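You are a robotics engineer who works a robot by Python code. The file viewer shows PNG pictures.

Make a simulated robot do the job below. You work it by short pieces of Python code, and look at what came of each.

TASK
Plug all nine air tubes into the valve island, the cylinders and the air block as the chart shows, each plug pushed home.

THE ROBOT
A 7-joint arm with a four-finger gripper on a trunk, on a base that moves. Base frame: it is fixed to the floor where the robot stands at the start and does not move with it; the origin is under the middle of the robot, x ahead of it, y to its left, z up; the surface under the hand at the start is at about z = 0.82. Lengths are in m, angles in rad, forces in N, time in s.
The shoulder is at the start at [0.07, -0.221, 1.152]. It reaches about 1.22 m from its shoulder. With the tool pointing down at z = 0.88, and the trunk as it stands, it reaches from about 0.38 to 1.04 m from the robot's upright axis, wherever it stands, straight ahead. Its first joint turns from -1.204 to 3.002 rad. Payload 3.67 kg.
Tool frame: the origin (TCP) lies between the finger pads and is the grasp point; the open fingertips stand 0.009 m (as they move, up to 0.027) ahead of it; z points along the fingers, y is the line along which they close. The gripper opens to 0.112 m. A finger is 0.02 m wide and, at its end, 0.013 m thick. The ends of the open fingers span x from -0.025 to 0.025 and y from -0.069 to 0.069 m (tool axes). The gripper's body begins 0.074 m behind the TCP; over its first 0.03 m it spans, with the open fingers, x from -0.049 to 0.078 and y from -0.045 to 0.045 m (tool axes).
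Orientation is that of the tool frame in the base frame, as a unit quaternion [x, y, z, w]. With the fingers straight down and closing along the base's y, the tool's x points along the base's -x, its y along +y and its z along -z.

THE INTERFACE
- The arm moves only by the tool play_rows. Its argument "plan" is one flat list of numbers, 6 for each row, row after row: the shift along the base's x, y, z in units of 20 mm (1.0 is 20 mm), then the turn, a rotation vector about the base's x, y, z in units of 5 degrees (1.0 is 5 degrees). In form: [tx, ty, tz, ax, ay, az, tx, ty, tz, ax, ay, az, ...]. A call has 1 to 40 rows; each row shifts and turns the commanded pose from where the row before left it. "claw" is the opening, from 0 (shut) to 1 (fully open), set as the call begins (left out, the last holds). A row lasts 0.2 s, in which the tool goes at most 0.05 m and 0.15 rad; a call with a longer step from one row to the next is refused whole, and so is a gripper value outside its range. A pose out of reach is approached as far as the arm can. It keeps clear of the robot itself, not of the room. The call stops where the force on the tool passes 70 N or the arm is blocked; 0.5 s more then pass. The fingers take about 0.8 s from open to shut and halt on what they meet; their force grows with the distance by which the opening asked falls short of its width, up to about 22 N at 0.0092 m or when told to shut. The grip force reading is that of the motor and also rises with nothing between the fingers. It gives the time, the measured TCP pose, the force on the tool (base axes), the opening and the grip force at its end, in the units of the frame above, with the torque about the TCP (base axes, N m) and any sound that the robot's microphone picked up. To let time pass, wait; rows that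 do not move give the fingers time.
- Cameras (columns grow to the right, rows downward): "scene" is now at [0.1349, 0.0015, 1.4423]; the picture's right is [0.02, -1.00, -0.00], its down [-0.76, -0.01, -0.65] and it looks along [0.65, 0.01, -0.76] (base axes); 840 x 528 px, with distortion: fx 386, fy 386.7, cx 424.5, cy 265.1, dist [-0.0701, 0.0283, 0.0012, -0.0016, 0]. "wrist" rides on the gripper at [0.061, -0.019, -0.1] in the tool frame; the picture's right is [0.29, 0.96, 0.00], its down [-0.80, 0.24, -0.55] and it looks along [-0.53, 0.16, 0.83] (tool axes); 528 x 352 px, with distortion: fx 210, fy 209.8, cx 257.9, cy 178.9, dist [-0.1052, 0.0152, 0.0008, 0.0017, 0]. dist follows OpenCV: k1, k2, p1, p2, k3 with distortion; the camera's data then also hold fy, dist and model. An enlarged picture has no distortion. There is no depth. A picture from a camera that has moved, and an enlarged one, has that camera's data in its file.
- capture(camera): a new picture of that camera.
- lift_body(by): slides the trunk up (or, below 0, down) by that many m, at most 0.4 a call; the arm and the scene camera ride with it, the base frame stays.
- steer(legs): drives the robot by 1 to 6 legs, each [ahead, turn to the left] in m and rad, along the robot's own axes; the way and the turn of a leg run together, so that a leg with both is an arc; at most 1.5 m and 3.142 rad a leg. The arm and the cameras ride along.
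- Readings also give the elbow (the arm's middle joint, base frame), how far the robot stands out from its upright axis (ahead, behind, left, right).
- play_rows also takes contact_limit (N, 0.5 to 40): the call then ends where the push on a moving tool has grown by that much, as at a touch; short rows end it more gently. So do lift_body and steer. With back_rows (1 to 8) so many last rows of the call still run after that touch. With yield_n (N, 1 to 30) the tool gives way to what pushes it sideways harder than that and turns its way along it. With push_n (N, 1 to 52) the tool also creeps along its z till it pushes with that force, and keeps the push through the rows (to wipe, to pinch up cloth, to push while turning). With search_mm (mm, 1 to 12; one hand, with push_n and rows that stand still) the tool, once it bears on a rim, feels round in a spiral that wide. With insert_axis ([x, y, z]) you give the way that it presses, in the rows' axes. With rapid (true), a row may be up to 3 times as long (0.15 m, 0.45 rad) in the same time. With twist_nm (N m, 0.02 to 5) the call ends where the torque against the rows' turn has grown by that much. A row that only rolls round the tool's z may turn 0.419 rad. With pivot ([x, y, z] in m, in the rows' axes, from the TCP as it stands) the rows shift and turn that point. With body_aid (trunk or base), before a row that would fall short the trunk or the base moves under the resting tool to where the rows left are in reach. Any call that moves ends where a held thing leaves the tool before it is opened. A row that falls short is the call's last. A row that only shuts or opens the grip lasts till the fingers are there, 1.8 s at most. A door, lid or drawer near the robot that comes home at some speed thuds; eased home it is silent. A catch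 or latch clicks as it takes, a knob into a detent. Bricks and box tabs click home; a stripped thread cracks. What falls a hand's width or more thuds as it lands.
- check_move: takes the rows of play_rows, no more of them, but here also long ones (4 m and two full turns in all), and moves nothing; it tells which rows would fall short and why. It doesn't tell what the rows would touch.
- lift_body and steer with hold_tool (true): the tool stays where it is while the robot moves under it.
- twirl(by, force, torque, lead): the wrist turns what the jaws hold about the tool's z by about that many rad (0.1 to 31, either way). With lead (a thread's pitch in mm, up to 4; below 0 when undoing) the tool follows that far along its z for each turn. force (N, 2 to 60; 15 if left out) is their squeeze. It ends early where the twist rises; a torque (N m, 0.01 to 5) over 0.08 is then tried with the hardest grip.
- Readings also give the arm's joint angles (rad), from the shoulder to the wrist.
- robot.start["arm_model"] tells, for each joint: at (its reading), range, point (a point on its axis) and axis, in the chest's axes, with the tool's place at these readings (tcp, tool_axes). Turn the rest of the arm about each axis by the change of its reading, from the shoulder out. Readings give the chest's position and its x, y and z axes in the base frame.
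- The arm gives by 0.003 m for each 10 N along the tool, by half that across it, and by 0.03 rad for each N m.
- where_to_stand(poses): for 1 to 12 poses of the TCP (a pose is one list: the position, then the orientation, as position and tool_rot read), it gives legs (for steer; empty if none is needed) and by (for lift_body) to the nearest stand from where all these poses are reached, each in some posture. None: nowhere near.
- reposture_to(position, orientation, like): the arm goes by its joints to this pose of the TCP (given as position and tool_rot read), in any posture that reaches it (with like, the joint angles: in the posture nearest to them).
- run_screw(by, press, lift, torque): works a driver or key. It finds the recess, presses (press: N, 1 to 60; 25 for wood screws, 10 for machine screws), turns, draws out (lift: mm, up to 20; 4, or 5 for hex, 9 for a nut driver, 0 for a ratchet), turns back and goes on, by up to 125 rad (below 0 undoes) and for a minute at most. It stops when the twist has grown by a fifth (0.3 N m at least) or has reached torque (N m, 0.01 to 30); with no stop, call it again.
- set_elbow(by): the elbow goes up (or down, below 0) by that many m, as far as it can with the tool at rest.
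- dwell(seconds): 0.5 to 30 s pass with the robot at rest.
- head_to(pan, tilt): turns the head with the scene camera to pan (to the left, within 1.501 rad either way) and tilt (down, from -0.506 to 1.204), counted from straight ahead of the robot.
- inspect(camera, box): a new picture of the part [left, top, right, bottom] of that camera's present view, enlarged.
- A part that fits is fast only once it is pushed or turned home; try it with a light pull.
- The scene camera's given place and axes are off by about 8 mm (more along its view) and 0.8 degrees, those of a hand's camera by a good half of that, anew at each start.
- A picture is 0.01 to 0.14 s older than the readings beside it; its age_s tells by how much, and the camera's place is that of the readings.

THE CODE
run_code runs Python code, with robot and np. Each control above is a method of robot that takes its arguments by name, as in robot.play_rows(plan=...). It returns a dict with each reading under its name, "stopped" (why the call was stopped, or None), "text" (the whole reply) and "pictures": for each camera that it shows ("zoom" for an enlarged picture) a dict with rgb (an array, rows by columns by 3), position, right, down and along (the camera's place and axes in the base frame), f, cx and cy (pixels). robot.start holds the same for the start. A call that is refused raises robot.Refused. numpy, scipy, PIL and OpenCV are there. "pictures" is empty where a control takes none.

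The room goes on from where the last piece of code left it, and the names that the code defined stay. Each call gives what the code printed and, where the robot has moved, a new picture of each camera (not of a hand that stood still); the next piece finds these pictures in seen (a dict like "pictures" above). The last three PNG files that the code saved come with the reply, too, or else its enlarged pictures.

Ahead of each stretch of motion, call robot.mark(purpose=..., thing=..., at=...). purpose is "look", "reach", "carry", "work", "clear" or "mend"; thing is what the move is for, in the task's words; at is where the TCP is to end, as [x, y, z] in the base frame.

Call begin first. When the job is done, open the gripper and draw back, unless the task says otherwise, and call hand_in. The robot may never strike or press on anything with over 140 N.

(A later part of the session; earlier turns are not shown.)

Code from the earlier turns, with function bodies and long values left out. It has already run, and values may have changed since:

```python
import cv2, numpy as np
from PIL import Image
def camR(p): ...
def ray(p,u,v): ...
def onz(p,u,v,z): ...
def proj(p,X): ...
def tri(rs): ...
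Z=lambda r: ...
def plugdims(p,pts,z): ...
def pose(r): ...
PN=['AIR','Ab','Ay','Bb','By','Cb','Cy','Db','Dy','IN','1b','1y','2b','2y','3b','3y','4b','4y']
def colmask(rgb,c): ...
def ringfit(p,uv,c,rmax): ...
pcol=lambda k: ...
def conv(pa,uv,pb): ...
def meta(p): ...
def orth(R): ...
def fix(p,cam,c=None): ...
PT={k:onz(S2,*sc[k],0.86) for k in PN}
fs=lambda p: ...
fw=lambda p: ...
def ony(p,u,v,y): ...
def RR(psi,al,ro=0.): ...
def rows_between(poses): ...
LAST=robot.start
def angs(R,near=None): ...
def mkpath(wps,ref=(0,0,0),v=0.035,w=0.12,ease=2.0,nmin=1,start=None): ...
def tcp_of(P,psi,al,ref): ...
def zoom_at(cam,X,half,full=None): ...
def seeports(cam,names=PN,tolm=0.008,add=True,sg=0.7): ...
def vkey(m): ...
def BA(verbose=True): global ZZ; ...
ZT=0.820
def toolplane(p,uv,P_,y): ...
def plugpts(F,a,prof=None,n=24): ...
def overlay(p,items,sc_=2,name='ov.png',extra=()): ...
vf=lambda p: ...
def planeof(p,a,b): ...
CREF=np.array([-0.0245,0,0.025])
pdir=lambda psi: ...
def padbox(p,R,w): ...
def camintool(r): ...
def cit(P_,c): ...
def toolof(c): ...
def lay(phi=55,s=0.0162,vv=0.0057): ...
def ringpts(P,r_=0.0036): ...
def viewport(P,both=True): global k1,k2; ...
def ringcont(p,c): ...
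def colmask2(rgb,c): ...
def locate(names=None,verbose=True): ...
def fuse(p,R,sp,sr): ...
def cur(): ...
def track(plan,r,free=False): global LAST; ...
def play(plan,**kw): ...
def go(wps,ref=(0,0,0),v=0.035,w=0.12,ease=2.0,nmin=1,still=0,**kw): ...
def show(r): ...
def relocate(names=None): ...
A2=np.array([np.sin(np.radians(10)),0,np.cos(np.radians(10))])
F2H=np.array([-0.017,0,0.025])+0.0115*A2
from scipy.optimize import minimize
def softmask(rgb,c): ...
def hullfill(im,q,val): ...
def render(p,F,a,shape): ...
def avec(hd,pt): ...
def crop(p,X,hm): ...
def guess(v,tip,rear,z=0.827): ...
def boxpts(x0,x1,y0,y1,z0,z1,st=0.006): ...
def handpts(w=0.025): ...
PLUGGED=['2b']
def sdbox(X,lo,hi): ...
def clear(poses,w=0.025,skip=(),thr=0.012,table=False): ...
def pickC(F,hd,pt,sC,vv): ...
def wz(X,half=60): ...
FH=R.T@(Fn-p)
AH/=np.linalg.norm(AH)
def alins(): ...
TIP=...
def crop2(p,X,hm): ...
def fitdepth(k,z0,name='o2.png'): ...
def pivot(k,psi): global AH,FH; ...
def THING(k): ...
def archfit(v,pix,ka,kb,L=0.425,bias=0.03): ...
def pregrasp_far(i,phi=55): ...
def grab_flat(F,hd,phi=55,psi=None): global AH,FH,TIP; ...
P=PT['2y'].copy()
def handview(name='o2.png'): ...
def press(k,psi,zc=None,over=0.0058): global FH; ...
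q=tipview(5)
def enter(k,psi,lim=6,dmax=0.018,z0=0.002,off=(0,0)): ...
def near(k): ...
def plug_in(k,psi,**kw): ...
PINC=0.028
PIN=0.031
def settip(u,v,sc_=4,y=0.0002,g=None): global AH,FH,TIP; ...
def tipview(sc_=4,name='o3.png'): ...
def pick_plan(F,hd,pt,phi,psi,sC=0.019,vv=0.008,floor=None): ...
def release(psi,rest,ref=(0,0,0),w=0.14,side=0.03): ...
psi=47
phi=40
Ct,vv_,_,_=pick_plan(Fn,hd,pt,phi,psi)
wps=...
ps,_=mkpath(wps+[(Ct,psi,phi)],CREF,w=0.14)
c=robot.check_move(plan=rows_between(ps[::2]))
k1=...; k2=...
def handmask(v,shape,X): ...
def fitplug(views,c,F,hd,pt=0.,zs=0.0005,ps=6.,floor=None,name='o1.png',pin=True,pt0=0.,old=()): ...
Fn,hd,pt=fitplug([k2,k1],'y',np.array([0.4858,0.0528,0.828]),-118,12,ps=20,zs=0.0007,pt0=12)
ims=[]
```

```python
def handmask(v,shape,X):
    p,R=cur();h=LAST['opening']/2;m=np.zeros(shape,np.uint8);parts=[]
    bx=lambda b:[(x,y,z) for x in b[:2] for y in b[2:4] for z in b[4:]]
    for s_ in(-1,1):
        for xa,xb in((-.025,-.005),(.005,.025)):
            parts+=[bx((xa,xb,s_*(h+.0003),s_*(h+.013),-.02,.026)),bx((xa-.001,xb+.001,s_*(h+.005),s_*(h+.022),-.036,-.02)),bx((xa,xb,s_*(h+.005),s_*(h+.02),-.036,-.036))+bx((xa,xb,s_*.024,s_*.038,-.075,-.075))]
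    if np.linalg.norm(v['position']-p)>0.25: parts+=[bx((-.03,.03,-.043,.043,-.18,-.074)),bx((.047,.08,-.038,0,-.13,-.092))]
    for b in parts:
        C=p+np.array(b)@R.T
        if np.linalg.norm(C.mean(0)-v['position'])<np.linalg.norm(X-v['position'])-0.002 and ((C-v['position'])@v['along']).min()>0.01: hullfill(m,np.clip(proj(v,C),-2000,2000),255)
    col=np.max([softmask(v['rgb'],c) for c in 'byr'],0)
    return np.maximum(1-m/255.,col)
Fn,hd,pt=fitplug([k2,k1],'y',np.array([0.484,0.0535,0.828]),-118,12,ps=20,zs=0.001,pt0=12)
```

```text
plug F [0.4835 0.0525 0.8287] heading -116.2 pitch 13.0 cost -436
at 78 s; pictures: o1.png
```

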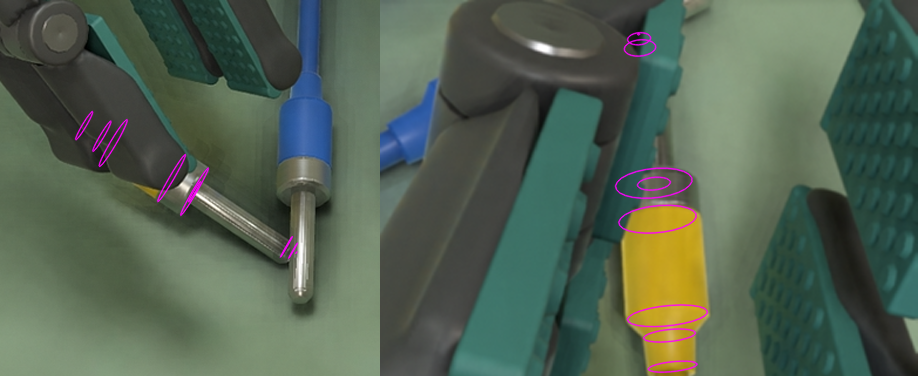

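```python
def grab(F,hd,pt,phi,psi,floor=None,**kw):
    global FH,AH,TIP
    Ct,v2,F2,a2=pick_plan(F,hd,pt,phi,psi,floor=floor,**kw)
    r=go([(Ct+0.008*v2,psi,phi),(Ct,psi,phi)],ref=CREF,v=0.008,ease=1,contact_limit=3)
    p,R=cur();FH=R.T@(F2-p);AH=R.T@a2;FH[1]=0.0002;AH[1]=0;AH/=np.linalg.norm(AH);TIP=FH+PIN*AH;print('FH',FH,'alpha',alins())
    r=play([0.]*6,claw=0.0);return 0.012<r['opening']<0.015
if grab(Fn,-120,12,phi,psi):
    P=PT['Dy'].copy();p,R=cur();T0=p+R@TIP;al=alins();ps_=-22
    robot.mark(purpose='carry',thing=THING('Dy'),at=tcp_of(P+[0,0,0.004],ps_,al,TIP))
    wps=[(T0+[0.004,0.006,0.035],psi-2,33),(np.array([0.50,0.10,0.905]),10,-5),(P+[-0.012,-0.012,0.03],ps_+2,al+3),(P+[0,0,0.017],ps_,al),(P+[0,0,0.004],ps_,al)]
    print(al,clear(mkpath(wps,TIP)[0],0.014))
    r=go(wps,ref=TIP);p,R=relocate(near('Dy'));q=tipview();handview()
```

```text
t 80.2 stop  p [0.4921 0.068  0.8603] ang [47.  39.9] F [0.3, -0.2, -0.8] T [0.03, -0.01, 0.0] open 0.0245 gf 0.0 q [ 1.7  0.2  1.2  1.8  2.1  1.7 -2.4]
    ref [0.494  0.07   0.8254] err mm [-0.1  0.3  0.6] inn [-0.5  0.8  1.5]
FH [-0.0067  0.0002  0.0356] alpha -38.098379557599124
t 81.0 stop  p [0.4923 0.0679 0.8604] ang [47.  39.9] F [-0.5, -0.2, 0.1] T [-0.04, -0.02, 0.02] open 0.0138 gf 22.1 q [ 1.7  0.2  1.2  1.8  2.1  1.7 -2.4]
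    mean force: [0.0, -0.01, 0.07]
-38.098379557599124 {('finger', 'Db'): (0.0076, 18)}
t 85.1 stop  p [0.5415 0.1839 0.9387] ang [-22.2 -38. ] F [-0.6, 0.0, 0.4] T [0.02, 0.03, 0.04] open 0.0138 gf 21.9 q [ 2.  -0.1  1.2  2.1  1.4  1.5 -0.6]
    ref [0.5667 0.1738 0.8838] err mm [0.2 0.8 0.9] inn [0.6 1.4 1.6]
rings ['Cy', 'Cb', 'By'] corr mm [-0.  -0.3  0.3] mrad [-1.   0.4  0.8] r 10.61 rms 0.15
pred [296. 332.] radius px 38.6
at 85 s; pictures: scene, wrist, o3.png, o2.png
```

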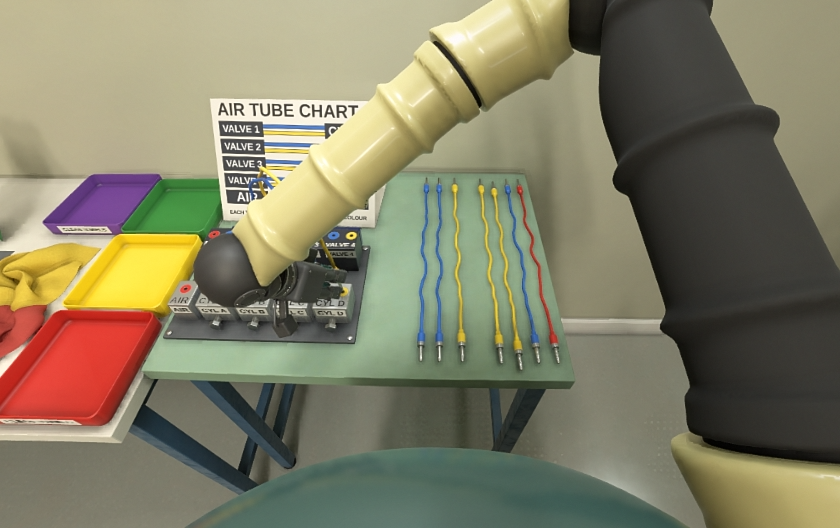

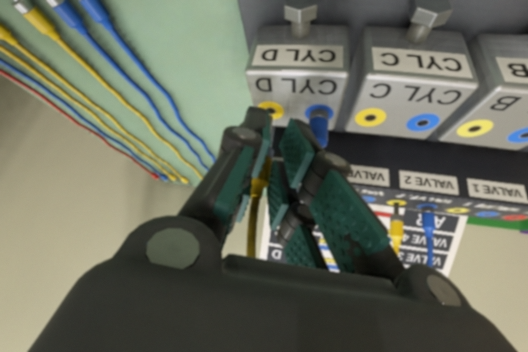

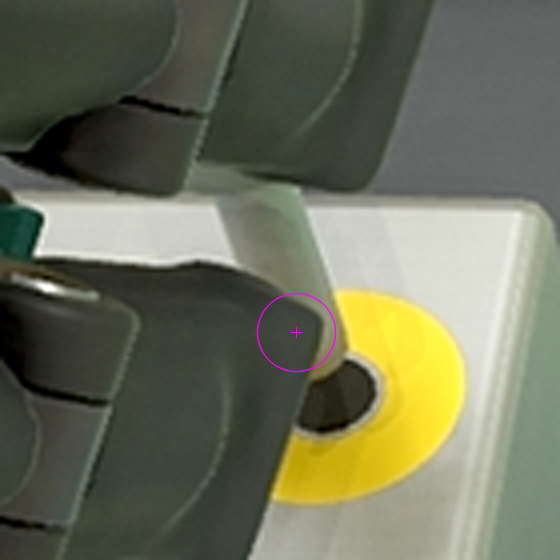

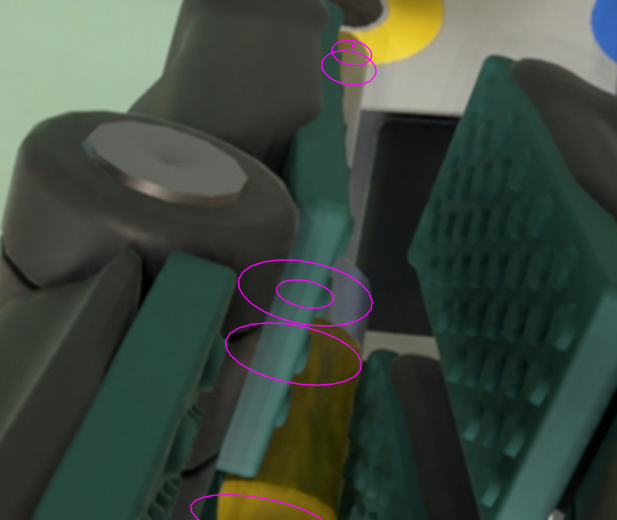

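```python
settip(308,342,y=-0.0007)
v=crop2(wz(PT['2y']+[0,0.018,0.015],44),PT['2y']+[0,0.018,0.015],0.045);overlay(v,[(PT['2y'],(0,0,-1.)),(PT['2b'],(0,0,-1.))],sc_=1.6,name='o2.png')
```

```text
grip-to-tip 0.0468 moved [ 0.5 -0.9  0.6]
FH [-0.0062 -0.0007  0.0362] alpha -38.1 pin depth free mm 19.7 tip-port [-0.6  0.4  4.8]
at 85 s; pictures: o2.png
```

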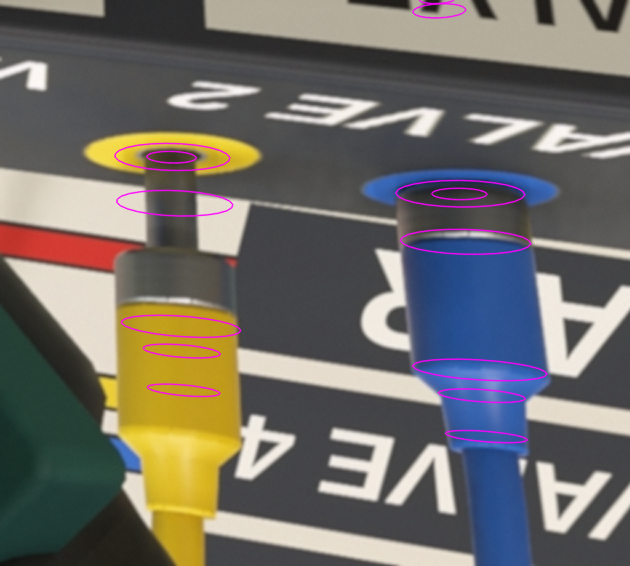

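```python
PLUGGED.remove('2y')
def press(k,psi,zc=None,over=0.0062):
    global FH
    P=PT[k];p,R=cur()
    if zc is not None: FH=R.T@(np.r_[(p+R@FH)[:2],P[2]+zc]-p)
    r=play([0.]*6,claw=0.0)
    r=go([(P+[0,0,-over],psi,-10)],ref=FH,v=0.005,ease=1,still=2,contact_limit=24)
    snap='snap' in r['text'];p,R=cur();h0=(p+R@FH-P)[2];fz=r['mean force'][2] if 'mean force' in r else r['force'][2]
    if not snap: print('NO SNAP; collar',h0);return False
    up=max(h0+over,0.004)+0.0048 if not r['stopped'] else max(fz,0)*0.00052+0.003
    up=min(up,max(fz,0)*0.00052+0.0042)
    r=play([0,0,up/2/0.02,0,0,0]*2+[0.]*12);p,R=cur();h1_=(p+R@FH-P)[2];f2=r['mean force'][2]
    print('push N',fz,'pull N',f2,'collar mm',round(h0*1000,1),round(h1_*1000,1))
    r=play([0.]*6,claw=0.2)
    z,sc=fitdepth(k,0.0)
    ok=z<0.0022 and sc<-0.4
    if ok and k not in PLUGGED: PLUGGED.append(k)
    return ok
ok=plug_in('Dy',ps_);print(ok)
```

```text
t 86.9 stop stopped in row 7: the force on the tool changed by as much as was aske p [0.5416 0.1833 0.9224] ang [-22. -38.] F [0.3, 0.5, -3.3] T [0.17, 0.1, 0.05] open 0.0138 gf 21.7 q [ 2.  -0.1  1.1  2.1  1.3  1.5 -0.6]
    ref [0.5666 0.1726 0.8667] err mm [ 0.1 -0.4  5.5] inn [ 0.1 -0.6  5.6]
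rings ['Cy', 'Cb', 'By'] corr mm [-0.7 -0.2  0.4] mrad [ 1.8  0.3 -0.4] r 10.55 rms 0.17
tip vs port [ -0.5  -0.3 -11.7]
t 88.5 stop  p [0.5476 0.1811 0.9306] ang [-21.9 -10.2] F [-0.6, 0.3, 0.6] T [0.0, -0.03, 0.02] open 0.0175 gf 0.1 q [ 1.9  0.1  1.3  2.   1.6  1.3 -0.9]
    ref [0.5672 0.1732 0.9145] err mm [0.7 0.2 0.5] inn [1.8 0.4 1. ]
plug collar above port mm 21.0 score -0.84 expected 18.3
t 89.1 stop  p [0.5479 0.1811 0.9308] ang [-21.9 -10.2] F [-0.7, 0.4, 0.0] T [0.0, -0.02, 0.01] open 0.0136 gf 21.5 q [ 1.9  0.1  1.3  2.   1.6  1.3 -0.9]
    mean force: [-0.02, -0.05, -0.28]
t 91.1 stop  p [0.5461 0.1814 0.9123] ang [-21.8 -11.2] F [-1.3, -1.1, 20.1] T [-0.24, -0.4, 0.0] open 0.0136 gf 21.7 q [ 1.9  0.1  1.3  2.   1.6  1.3 -0.9]
    mean force: [-1.26, -1.07, 19.18] | heard: snap
    ref [0.5663 0.1732 0.8818] err mm [-0.2  0.2  9.2] inn [-0.8  0.4  8.7]
t 92.0 stop  p [0.5481 0.1806 0.9128] ang [-21.8  -9.8] F [-0.9, 0.8, -6.5] T [0.12, 0.15, 0.03] open 0.0136 gf 21.7 q [ 1.9  0.1  1.3  2.   1.6  1.3 -0.9]
    mean force: [-0.82, 1.28, -5.43]
push N 19.18 pull N -5.43 collar mm 3.0 3.0
t 93.0 stop  p [0.548  0.1811 0.913 ] ang [-21.8  -9.9] F [-0.8, -0.1, 0.3] T [0.02, -0.02, 0.01] open 0.0224 gf 0.1 q [ 1.9  0.1  1.3  2.   1.6  1.3 -0.9]
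    mean force: [0.02, -0.31, -0.5]
plug collar above port mm 2.5 score -0.87 expected 0.0
False
at 93 s; pictures: scene, wrist, o2.png
```

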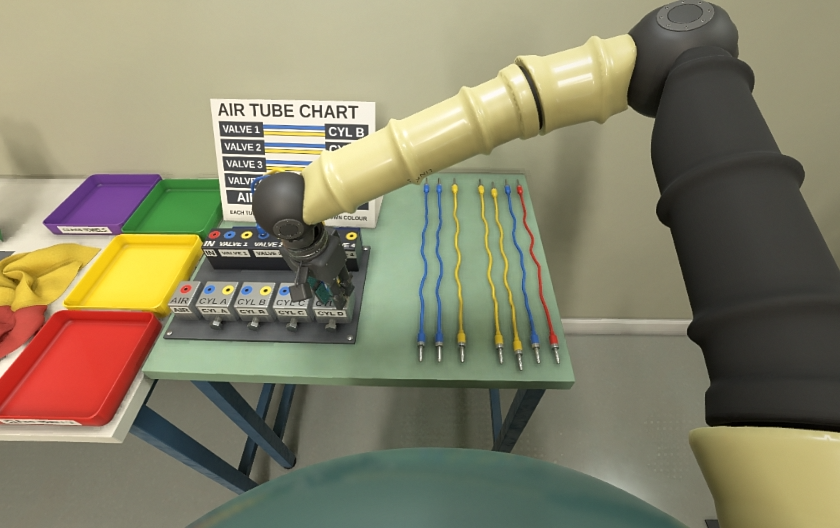

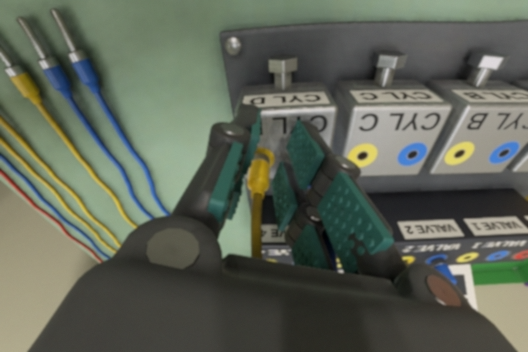

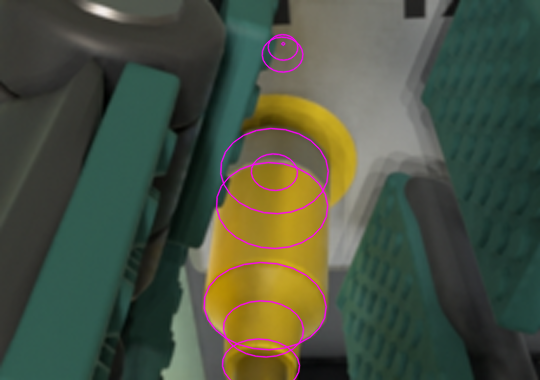

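```python
PLUGGED.append('Dy')
robot.mark(purpose='clear',thing='yellow tube plug in cylinder D',at=[0.55,0.07,0.99])
r=go(release(ps_,[(np.array([0.515,0.12,0.985]),-45,-4),(np.array([0.57,0.06,0.99]),-90,-8)]),w=0.14)
k3=Z(robot.inspect(camera='scene',box=[200,140,400,330]));Image.fromarray(k3['rgb']).save('o1.png')
```

```text
t 96.1 stop  p [0.5681 0.0594 0.9944] ang [-90.2  -8.1] F [0.4, -0.2, -0.3] T [0.0, -0.02, 0.03] open 0.0224 gf 0.0 q [ 2.   0.3  1.2  2.   1.9  1.4 -0. ]
    ref [0.5681 0.0594 0.9944] err mm [-1.9 -0.6  4.4] inn [-1.9 -0.6  4.4]
at 96 s; pictures: scene, wrist, o1.png
```

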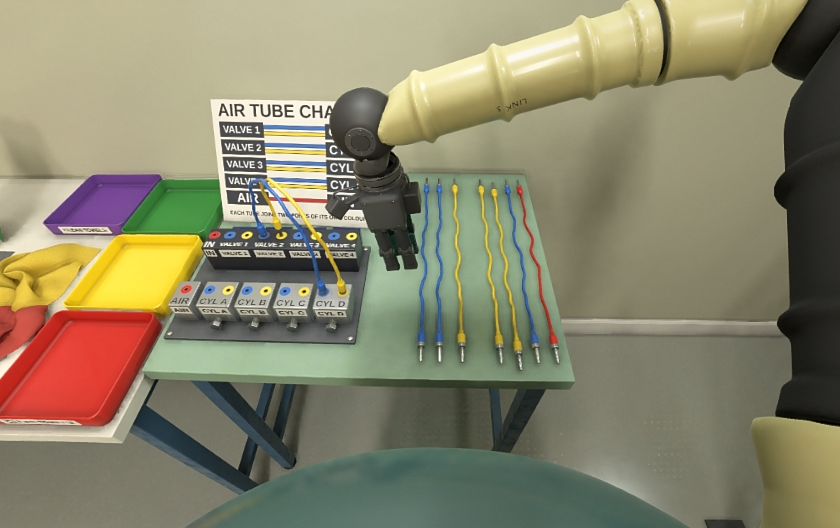

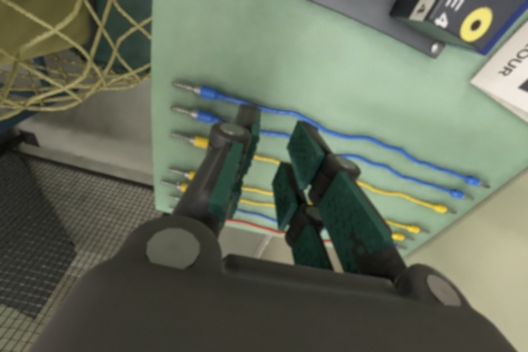

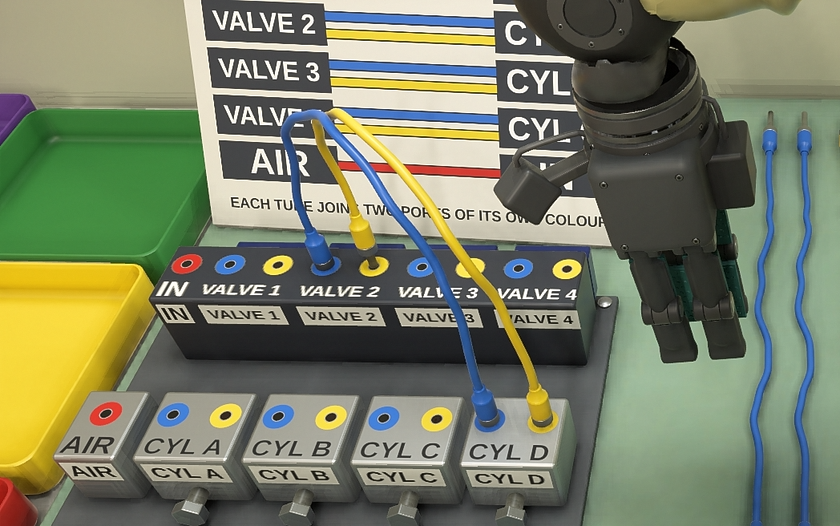

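```python
d=seeports('s',[n for n in PN if n not in PLUGGED+['2y']],add=False)
P=PT['2y'].copy();u=pdir(-245);F_=P+[0,0,0.0155];FH,AH=F2H.copy(),A2.copy()
wps=[(np.array([0.70,0.13,0.965]),-170,-10),(F_+0.075*u+[0,0,0.02],-238,-10),(F_+0.03*u+[0,0,0.004],-245,-10),(F_,-245,-10)]
ps,_=mkpath(wps,FH,w=0.14);print(clear(ps,thr=0.02))
robot.mark(purpose='mend',thing='yellow tube plug standing out of valve 2 yellow port',at=tcp_of(P,-245,-10,FH))
r=go(wps[:-1],ref=FH,w=0.14,claw=0.23)
p,R=relocate(['3b','3y','4b','4y']);z,sc=fitdepth('2y',0.0155)
```

```text
AIR [-0. -0.]; Ab [-0.  -0.1]; Ay [-0.1 -0. ]; Bb [-0.1 -0.1]; By [-0.1 -0. ]; Cb [-0. -0.]; Cy [-0.1  0. ]; IN [-0.1 -0. ]; 1b [-0.1 -0. ]; 1y [-0.1 -0. ]; 4b [ 0.1 -0. ]; 4y [0.1 0. ]; 
{('finger', 'valve'): (0.019, 23), ('finger', '2b'): (0.0191, 23)}
t 100.9 stop  p [0.7174 0.2748 0.9511] ang [-244.8  -10.1] F [-0.3, -1.1, 0.6] T [-0.01, -0.05, -0.02] open 0.0256 gf 0.1 q [ 2.  -0.1  1.   1.4  2.4  1.   2.2]
    ref [0.7084 0.294  0.918 ] err mm [-0.7  0.  -0.5] inn [-1.  -0.  -0.8]
rings ['4b', '3y', '4y', '3b'] corr mm [1.4 0.5 0.6] mrad [ 1.  -0.3  0.3] r 10.53 rms 0.16
plug collar above port mm 16.0 score -0.92 expected 15.5
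at 101 s; pictures: scene, wrist, o2.png
```

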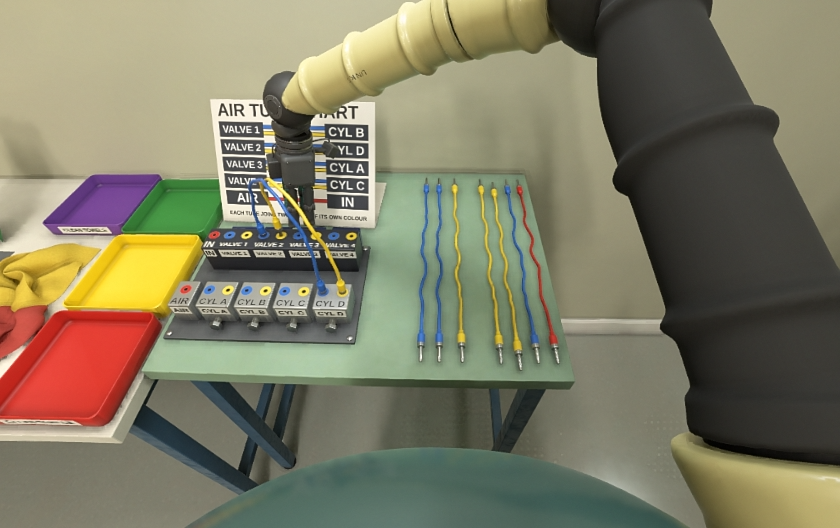

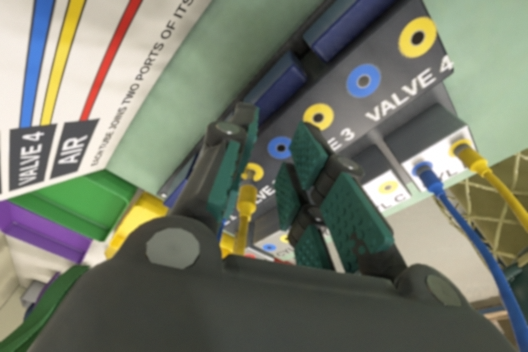

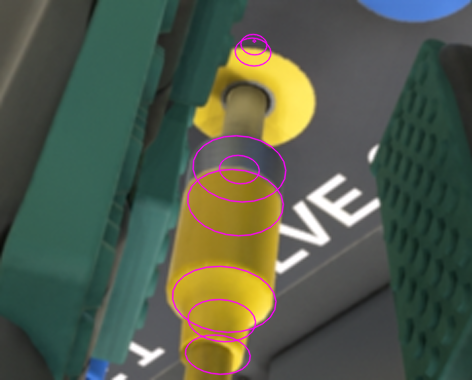

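```python
r=go([(P+[0,0,0.016],-245,-10)],ref=FH,v=0.012,ease=1)
ok=press('2y',-245,0.016)
k3=zoom_at('s',P+[0,0,0.02],70);v=crop2(fs(k3),P+[0,0,0.015],0.04);overlay(v,[(P,(0,0,-1.))],sc_=2,name='o1.png')
```

```text
t 102.2 stop  p [0.7055 0.3024 0.9483] ang [-245.  -10.] F [-0.4, 0.5, 0.2] T [0.01, -0.03, 0.02] open 0.0256 gf 0.0 q [ 2.  -0.1  1.   1.4  2.4  1.   2.3]
    ref [0.6966 0.3215 0.9151] err mm [0.1 0.3 0.1] inn [0.3 1.2 0.3]
t 102.7 stop  p [0.7056 0.3026 0.9483] ang [-244.9  -10. ] F [0.3, -0.6, 0.1] T [-0.02, -0.05, -0.01] open 0.0142 gf 22.2 q [ 2.  -0.1  1.   1.4  2.4  1.   2.3]
    mean force: [0.0, -0.04, 0.17]
t 104.5 stop  p [0.7051 0.3028 0.9318] ang [-245.1  -10.2] F [-1.4, 3.2, 10.7] T [0.21, 0.11, 0.0] open 0.0136 gf 21.6 q [ 2.  -0.1  1.   1.4  2.4  1.   2.3]
    mean force: [-0.96, 2.52, 11.02]
    ref [0.6962 0.3221 0.8986] err mm [-0.3  0.9  5.8] inn [-0.3  0.8  5.7]
NO SNAP; collar -0.00043606444527555244
at 105 s; pictures: scene, wrist, o1.png
```

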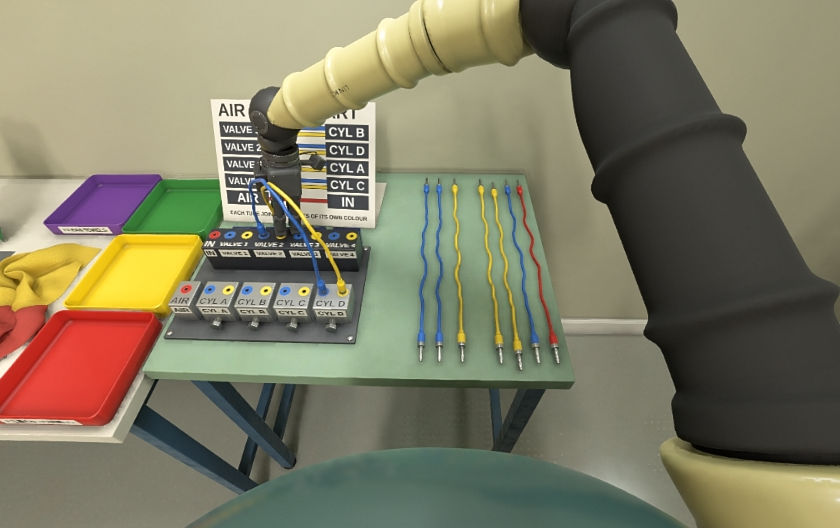

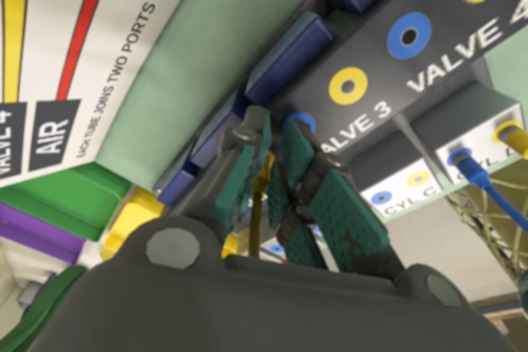

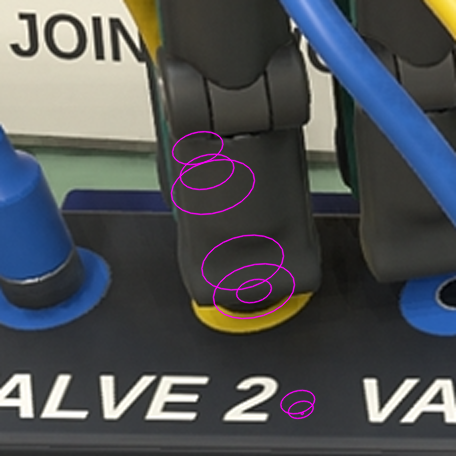

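```python
r=play([0,0,-0.0022/0.02,0,0,0]*2+[0.]*12,contact_limit=12)
p,R=cur();print(p+R@FH-P)
```

```text
t 105.5 stop  p [0.7051 0.3027 0.9314] ang [-245.1  -10.4] F [-1.6, 2.0, 18.3] T [0.31, 0.15, 0.05] open 0.0136 gf 21.7 q [ 2.  -0.1  1.   1.4  2.4  1.   2.3]
    mean force: [-1.3, 1.91, 18.25]
[-0.0003  0.0009 -0.0008]
at 106 s; pictures: scene, wrist
```

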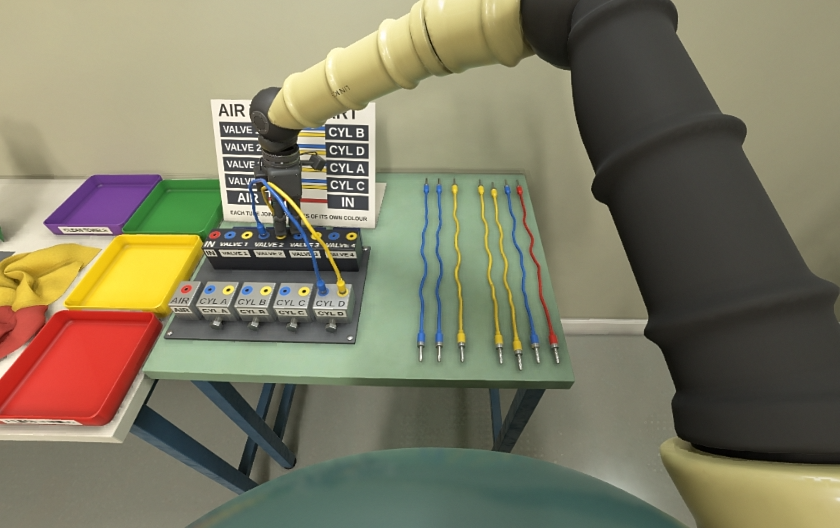

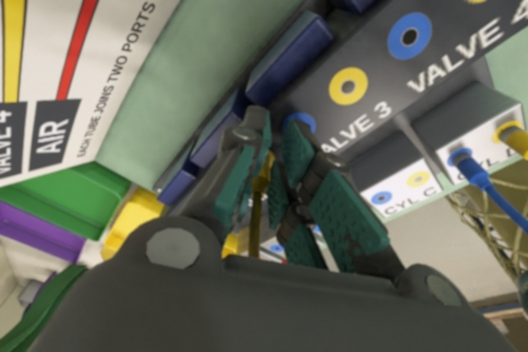

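```python
r=play([0,0,0.005/0.02,0,0,0]*3+[0.]*12)
p,R=cur();print(p+R@FH-P)
```

```text
t 106.7 stop  p [0.7049 0.3028 0.9348] ang [-245.1  -10.2] F [-1.6, 1.8, -4.4] T [-0.12, 0.03, 0.02] open 0.0136 gf 21.4 q [ 2.  -0.1  1.   1.4  2.4  1.   2.3]
    mean force: [-1.51, 1.51, -4.46]
[-0.0005  0.0009  0.0026]
at 107 s; pictures: scene, wrist
```

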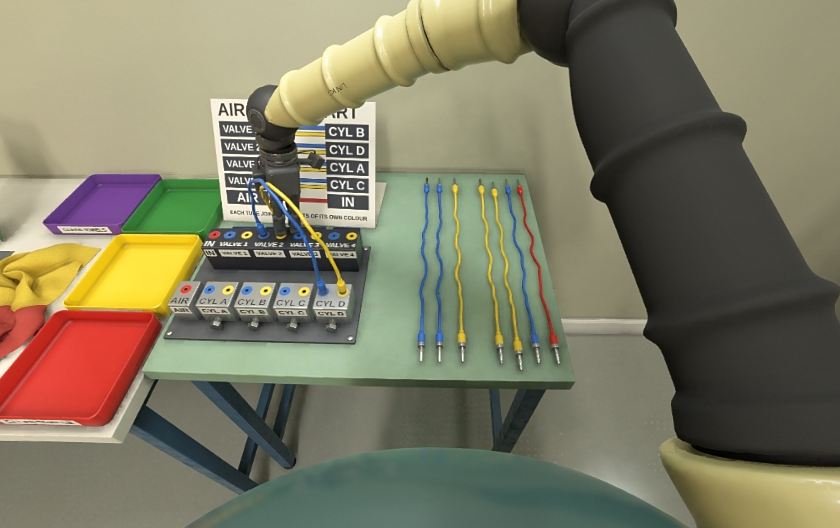

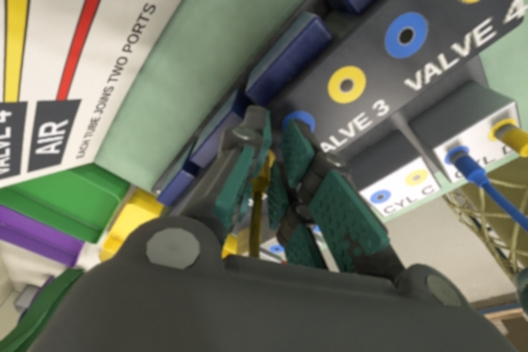

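```python
p,R=locate(['3b','3y','4b','4y']);print(p,p+R@FH-P)
k3=zoom_at('s',P+[0,0,0.02],70);v=crop2(fs(k3),P+[0,0,0.015],0.04);overlay(v,[(P,(0,0,-1.))],sc_=2,name='o1.png')
fitdepth('2y',0.0)
```

```text
rings ['3y', '3b', '4b'] corr mm [ 0.4 -0.  -0.6] mrad [ 0.4 -0.3  1.4] r 10.47 rms 0.14
[0.7049 0.3027 0.9342] [-0.0005  0.0006  0.0018]
plug collar above port mm 3.5 score -0.34 expected 0.0
at 107 s; pictures: o1.png, o2.png
```

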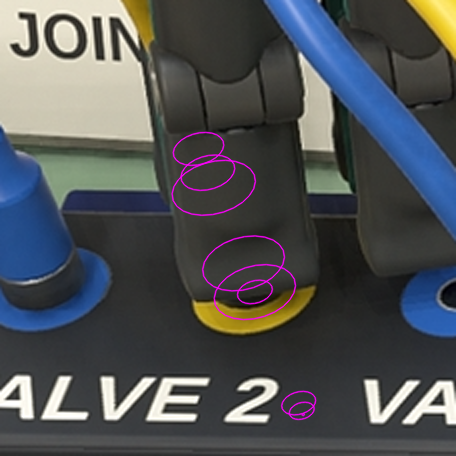

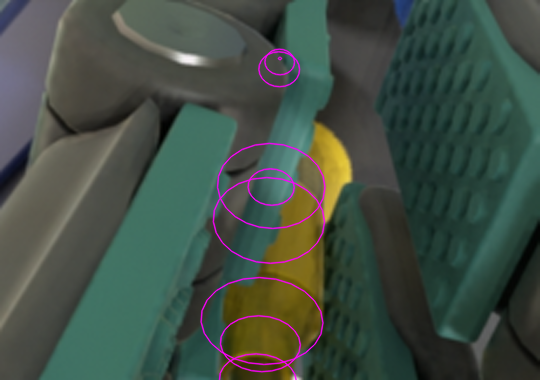

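```python
p_a=locate(['3b','3y','4b','4y'],False)[0]
r=play([0,0,0.0025/0.02,0,0,0]+[0.]*12)
p_b=locate(['3b','3y','4b','4y'],False)[0];print((p_b-p_a)*1000)
```

```text
t 107.3 stop  p [0.7055 0.3026 0.9369] ang [-245.2  -10.1] F [-1.8, 1.5, -4.7] T [-0.09, 0.0, 0.03] open 0.0136 gf 21.6 q [ 2.  -0.1  1.   1.4  2.4  1.   2.3]
    mean force: [-1.76, 2.33, -4.85]
[ 0.1015 -0.08    2.6285]
at 107 s; pictures: scene, wrist, 361_zoom.png, 362_zoom.png, 363_zoom.png
```

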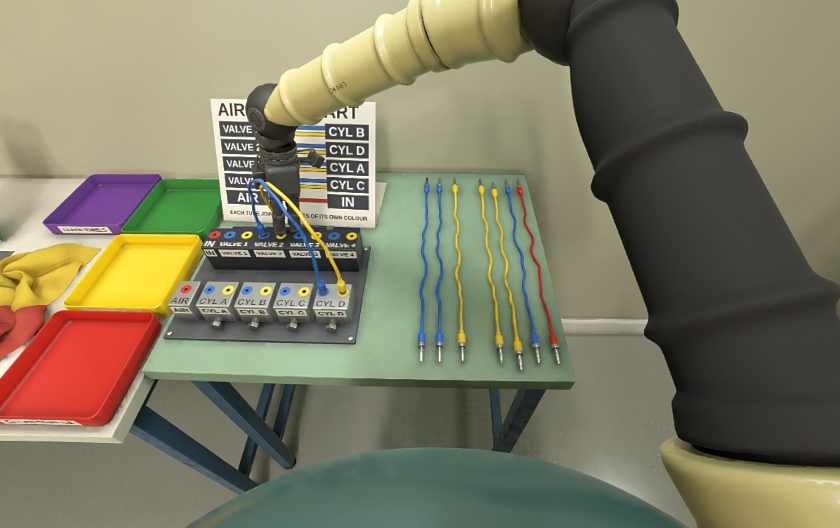

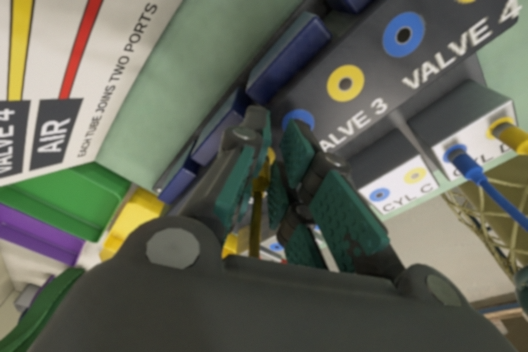

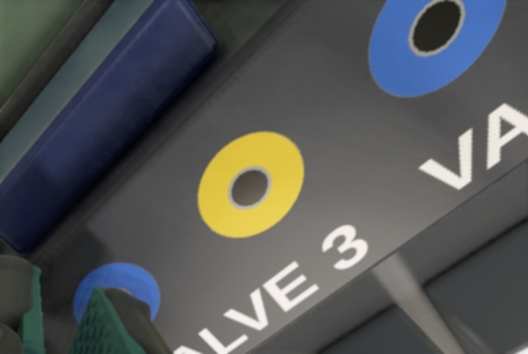

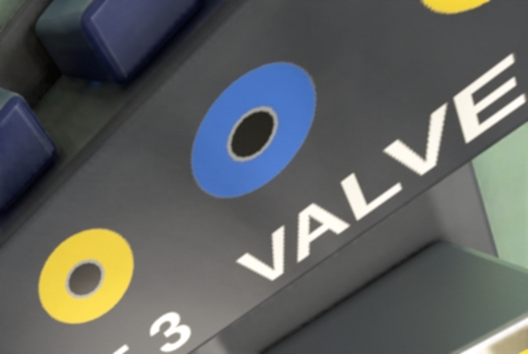

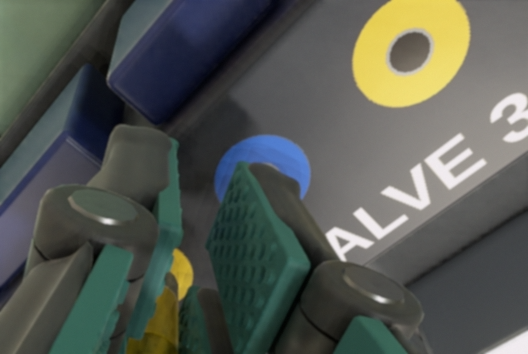

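```python
robot.mark(purpose='mend',thing='yellow tube plug, lifted clear of valve 2 yellow port and pressed again',at=tcp_of(P,-245,-10,FH))
r=play([-0.0002/0.02,0.00025/0.02,0.009/0.02,0,0,0]*3+[0.]*12)
p,R=relocate(['3b','3y','4b','4y']);TIP=FH+PIN*AH;print(p+R@TIP-P);q=tipview()
```

```text
t 108.5 stop  p [0.7055 0.3022 0.9687] ang [-245.2  -10.1] F [0.0, -0.2, -0.1] T [0.02, 0.04, 0.02] open 0.0136 gf 21.5 q [ 2.  -0.1  1.   1.4  2.4  1.   2.3]
    mean force: [-0.05, 0.09, 0.17] | heard: pop
rings ['3y', '4b', '3b'] corr mm [-0.4  0.  -0.1] mrad [ 0.7 -0.   2.1] r 10.47 rms 0.14
[-0.0007  0.0001  0.0052]
pred [272. 302.] radius px 34.3
at 109 s; pictures: scene, wrist, o3.png
```

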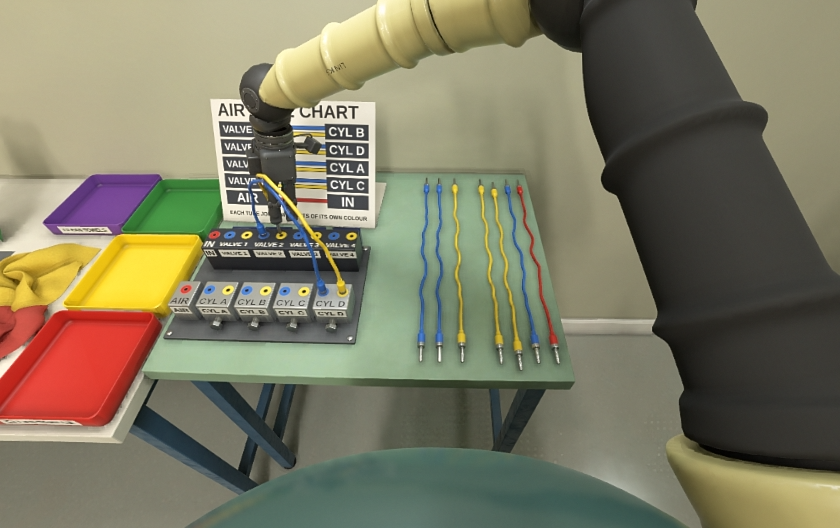

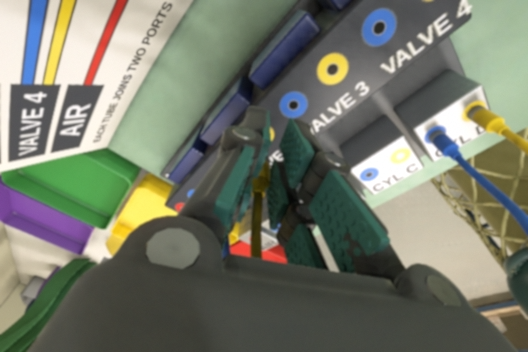

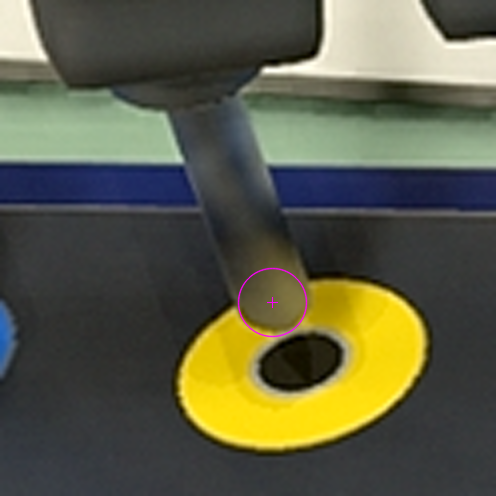

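```python
r=go([(P+[0,0,0.002],-245,-10),(P+[0,0,-0.007],-245,-10)],ref=TIP,v=0.004,ease=1,contact_limit=5)
if not r['stopped']:
    r=go([(P+[0,0,-0.009],-245,-10)],ref=FH,v=0.005,ease=1,still=2,contact_limit=24)
    p_a=locate(['3b','3y','4b','4y'])[0];print(p_a)
```

```text
t 110.0 stop  p [0.7056 0.3021 0.9561] ang [-245.  -10.] F [-3.3, -1.0, -0.1] T [-0.06, 0.22, 0.06] open 0.0136 gf 22.2 q [ 2.  -0.1  1.   1.4  2.4  1.   2.3]
    ref [0.6966 0.3211 0.8918] err mm [ 0.1  0.  -0.2] inn [ 0.8  0.3 -0.8]
t 112.2 stop  p [0.7051 0.3029 0.9311] ang [-245.   -10.2] F [-4.8, -1.2, 17.1] T [0.22, 0.33, 0.14] open 0.0136 gf 22.3 q [ 2.  -0.1  1.   1.4  2.3  1.   2.3]
    mean force: [-4.31, -0.85, 16.9] | heard: snap
    ref [0.6962 0.3221 0.8979] err mm [-0.3  1.   7.9] inn [-0.3  0.9  7.8]
rings ['3y', '4b'] corr mm [ 0.1 -0.3  1.1] mrad [-0.3 -0.   0.5] r 10.53 rms 0.1
[0.7055 0.3026 0.9326]
at 112 s; pictures: scene, wrist, 377_zoom.png, 378_zoom.png, 379_zoom.png
```

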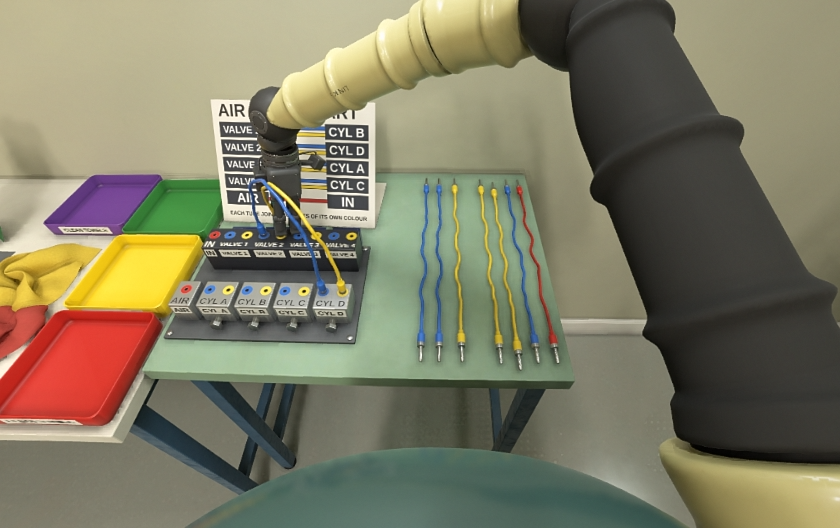

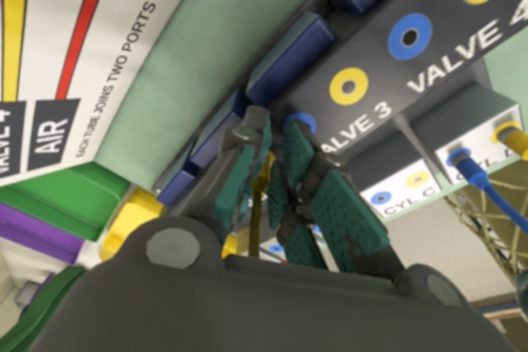

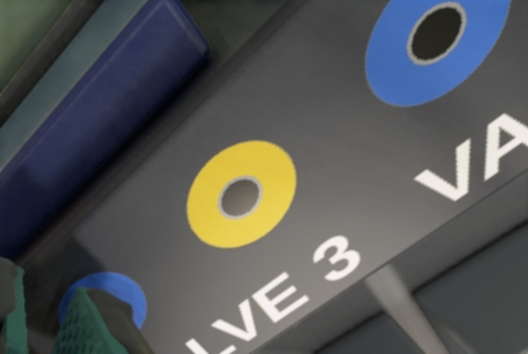

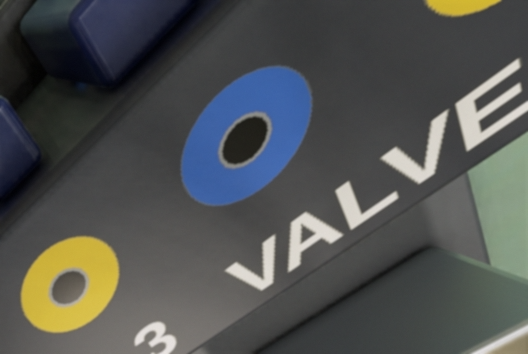

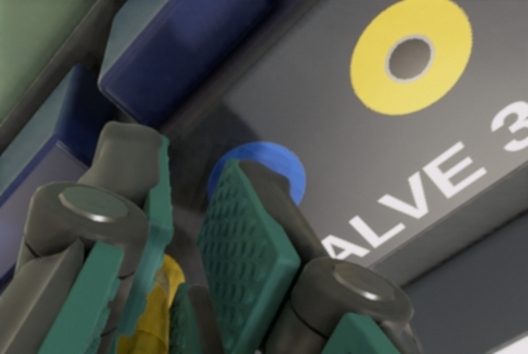

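```python
def snapshot():
    p,R=cur();X=p+R@np.array([0,0,-0.005]);return fs(zoom_at('s',X,70)),X
def rise(a):
    z0,X=a;z1=fs(zoom_at('s',X,70));u0=proj(z0,X)[0];u1=proj(z1,X)[0];h=45
    g=lambda z:cv2.cvtColor(z['rgb'],cv2.COLOR_RGB2GRAY).astype(np.float32)
    T=cv2.getRectSubPix(g(z0),(2*h,2*h),tuple(u0));I=cv2.getRectSubPix(g(z1),(2*h+50,2*h+50),tuple(u1))
    c=cv2.resize(cv2.matchTemplate(I,T,cv2.TM_CCOEFF_NORMED),None,fx=5,fy=5,interpolation=cv2.INTER_CUBIC);_,m,_,l=cv2.minMaxLoc(c);d=(np.array(l)+.5)/5-.5-25
    e=proj(z1,X+[0,0,.001])[0]-u1;return float(d@e/(e@e)),m
a=snapshot()
r=play([0,0,0.0052/0.02,0,0,0]*3+[0.]*12);print('rise mm',rise(a))
a2=snapshot();Image.fromarray(crop2(a2[0],a2[1],0.04)['rgb']).save('o1.png')
```

```text
t 113.3 stop  p [0.7053 0.3036 0.9351] ang [-245.  -10.] F [-2.0, 0.4, -10.8] T [-0.16, 0.01, 0.06] open 0.0136 gf 21.9 q [ 2.  -0.1  1.   1.4  2.3  1.   2.3]
    mean force: [-1.56, 0.09, -10.59]
rise mm (0.7472763530140011, 0.8147008419036865)
at 113 s; pictures: scene, wrist, o1.png
```

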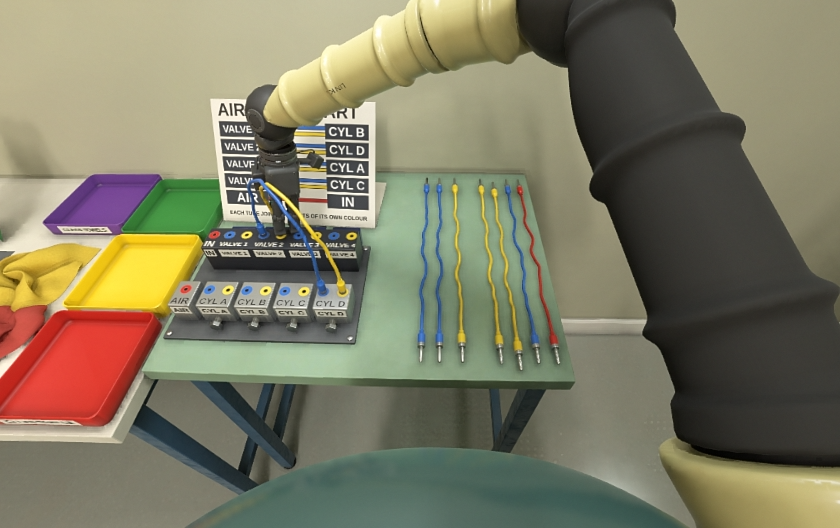

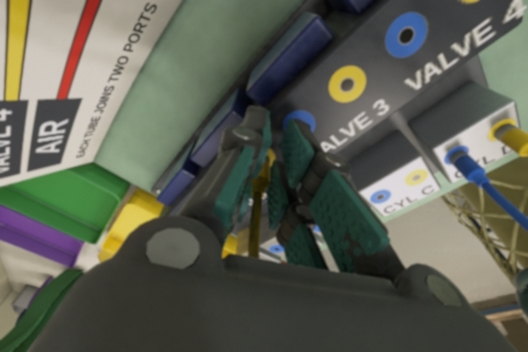

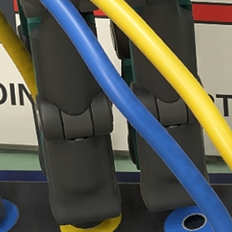

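```python
p_b=locate(['3b','3y','4b','4y'])[0];print((p_b-p_a)*1000)
ims=[]
for z,X in(a,a2):
    v=crop2(z,P+[0,0,0.02],0.035);overlay(v,[(P,(0,0,-1.))],sc_=2.5,name='o1.png');ims.append(np.array(Image.open('o1.png'))[:480,:480])
Image.fromarray(np.concatenate(ims,1)).save('o1.png')
```

```text
rings ['3y', '3b', '4b'] corr mm [-0.1 -0.6 -0.6] mrad [ 0.4 -0.2  1.5] r 10.5 rms 0.15
[-0.4781  0.6296  2.0753]
at 113 s; pictures: o1.png
```

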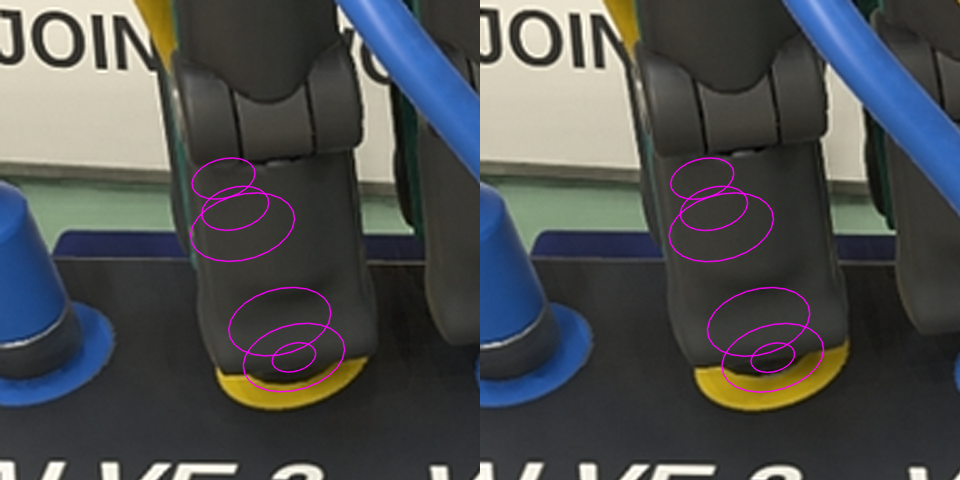

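```python
r=play([0,0,-0.0035/0.02,0,0,0]*2+[0.]*12)
r=play([0.]*6,claw=0.21)
p,R=relocate(['3b','3y','4b','4y']);fitdepth('2y',0.0);PLUGGED.append('2y');print(PLUGGED)
```

```text
t 114.2 stop  p [0.7054 0.3027 0.9348] ang [-245.  -10.] F [-1.4, 1.3, 3.8] T [0.09, 0.15, 0.05] open 0.0136 gf 21.4 q [ 2.  -0.1  1.   1.4  2.3  1.   2.3]
    mean force: [-2.31, 1.02, 3.91]
t 115.7 stop  p [0.7052 0.3028 0.9347] ang [-245.   -10.1] F [0.5, -1.0, -0.6] T [-0.01, 0.02, -0.02] open 0.0235 gf 0.0 q [ 2.  -0.1  1.   1.4  2.3  1.   2.3]
    mean force: [-0.43, 0.19, 0.12]
rings ['3y', '4b', '3b'] corr mm [1.2 0.  0.7] mrad [ 0.3 -0.4  1.3] r 10.49 rms 0.14
plug collar above port mm 3.0 score -0.84 expected 0.0
['2b', 'Db', 'Dy', '2y']
at 116 s; pictures: scene, wrist, o2.png
```

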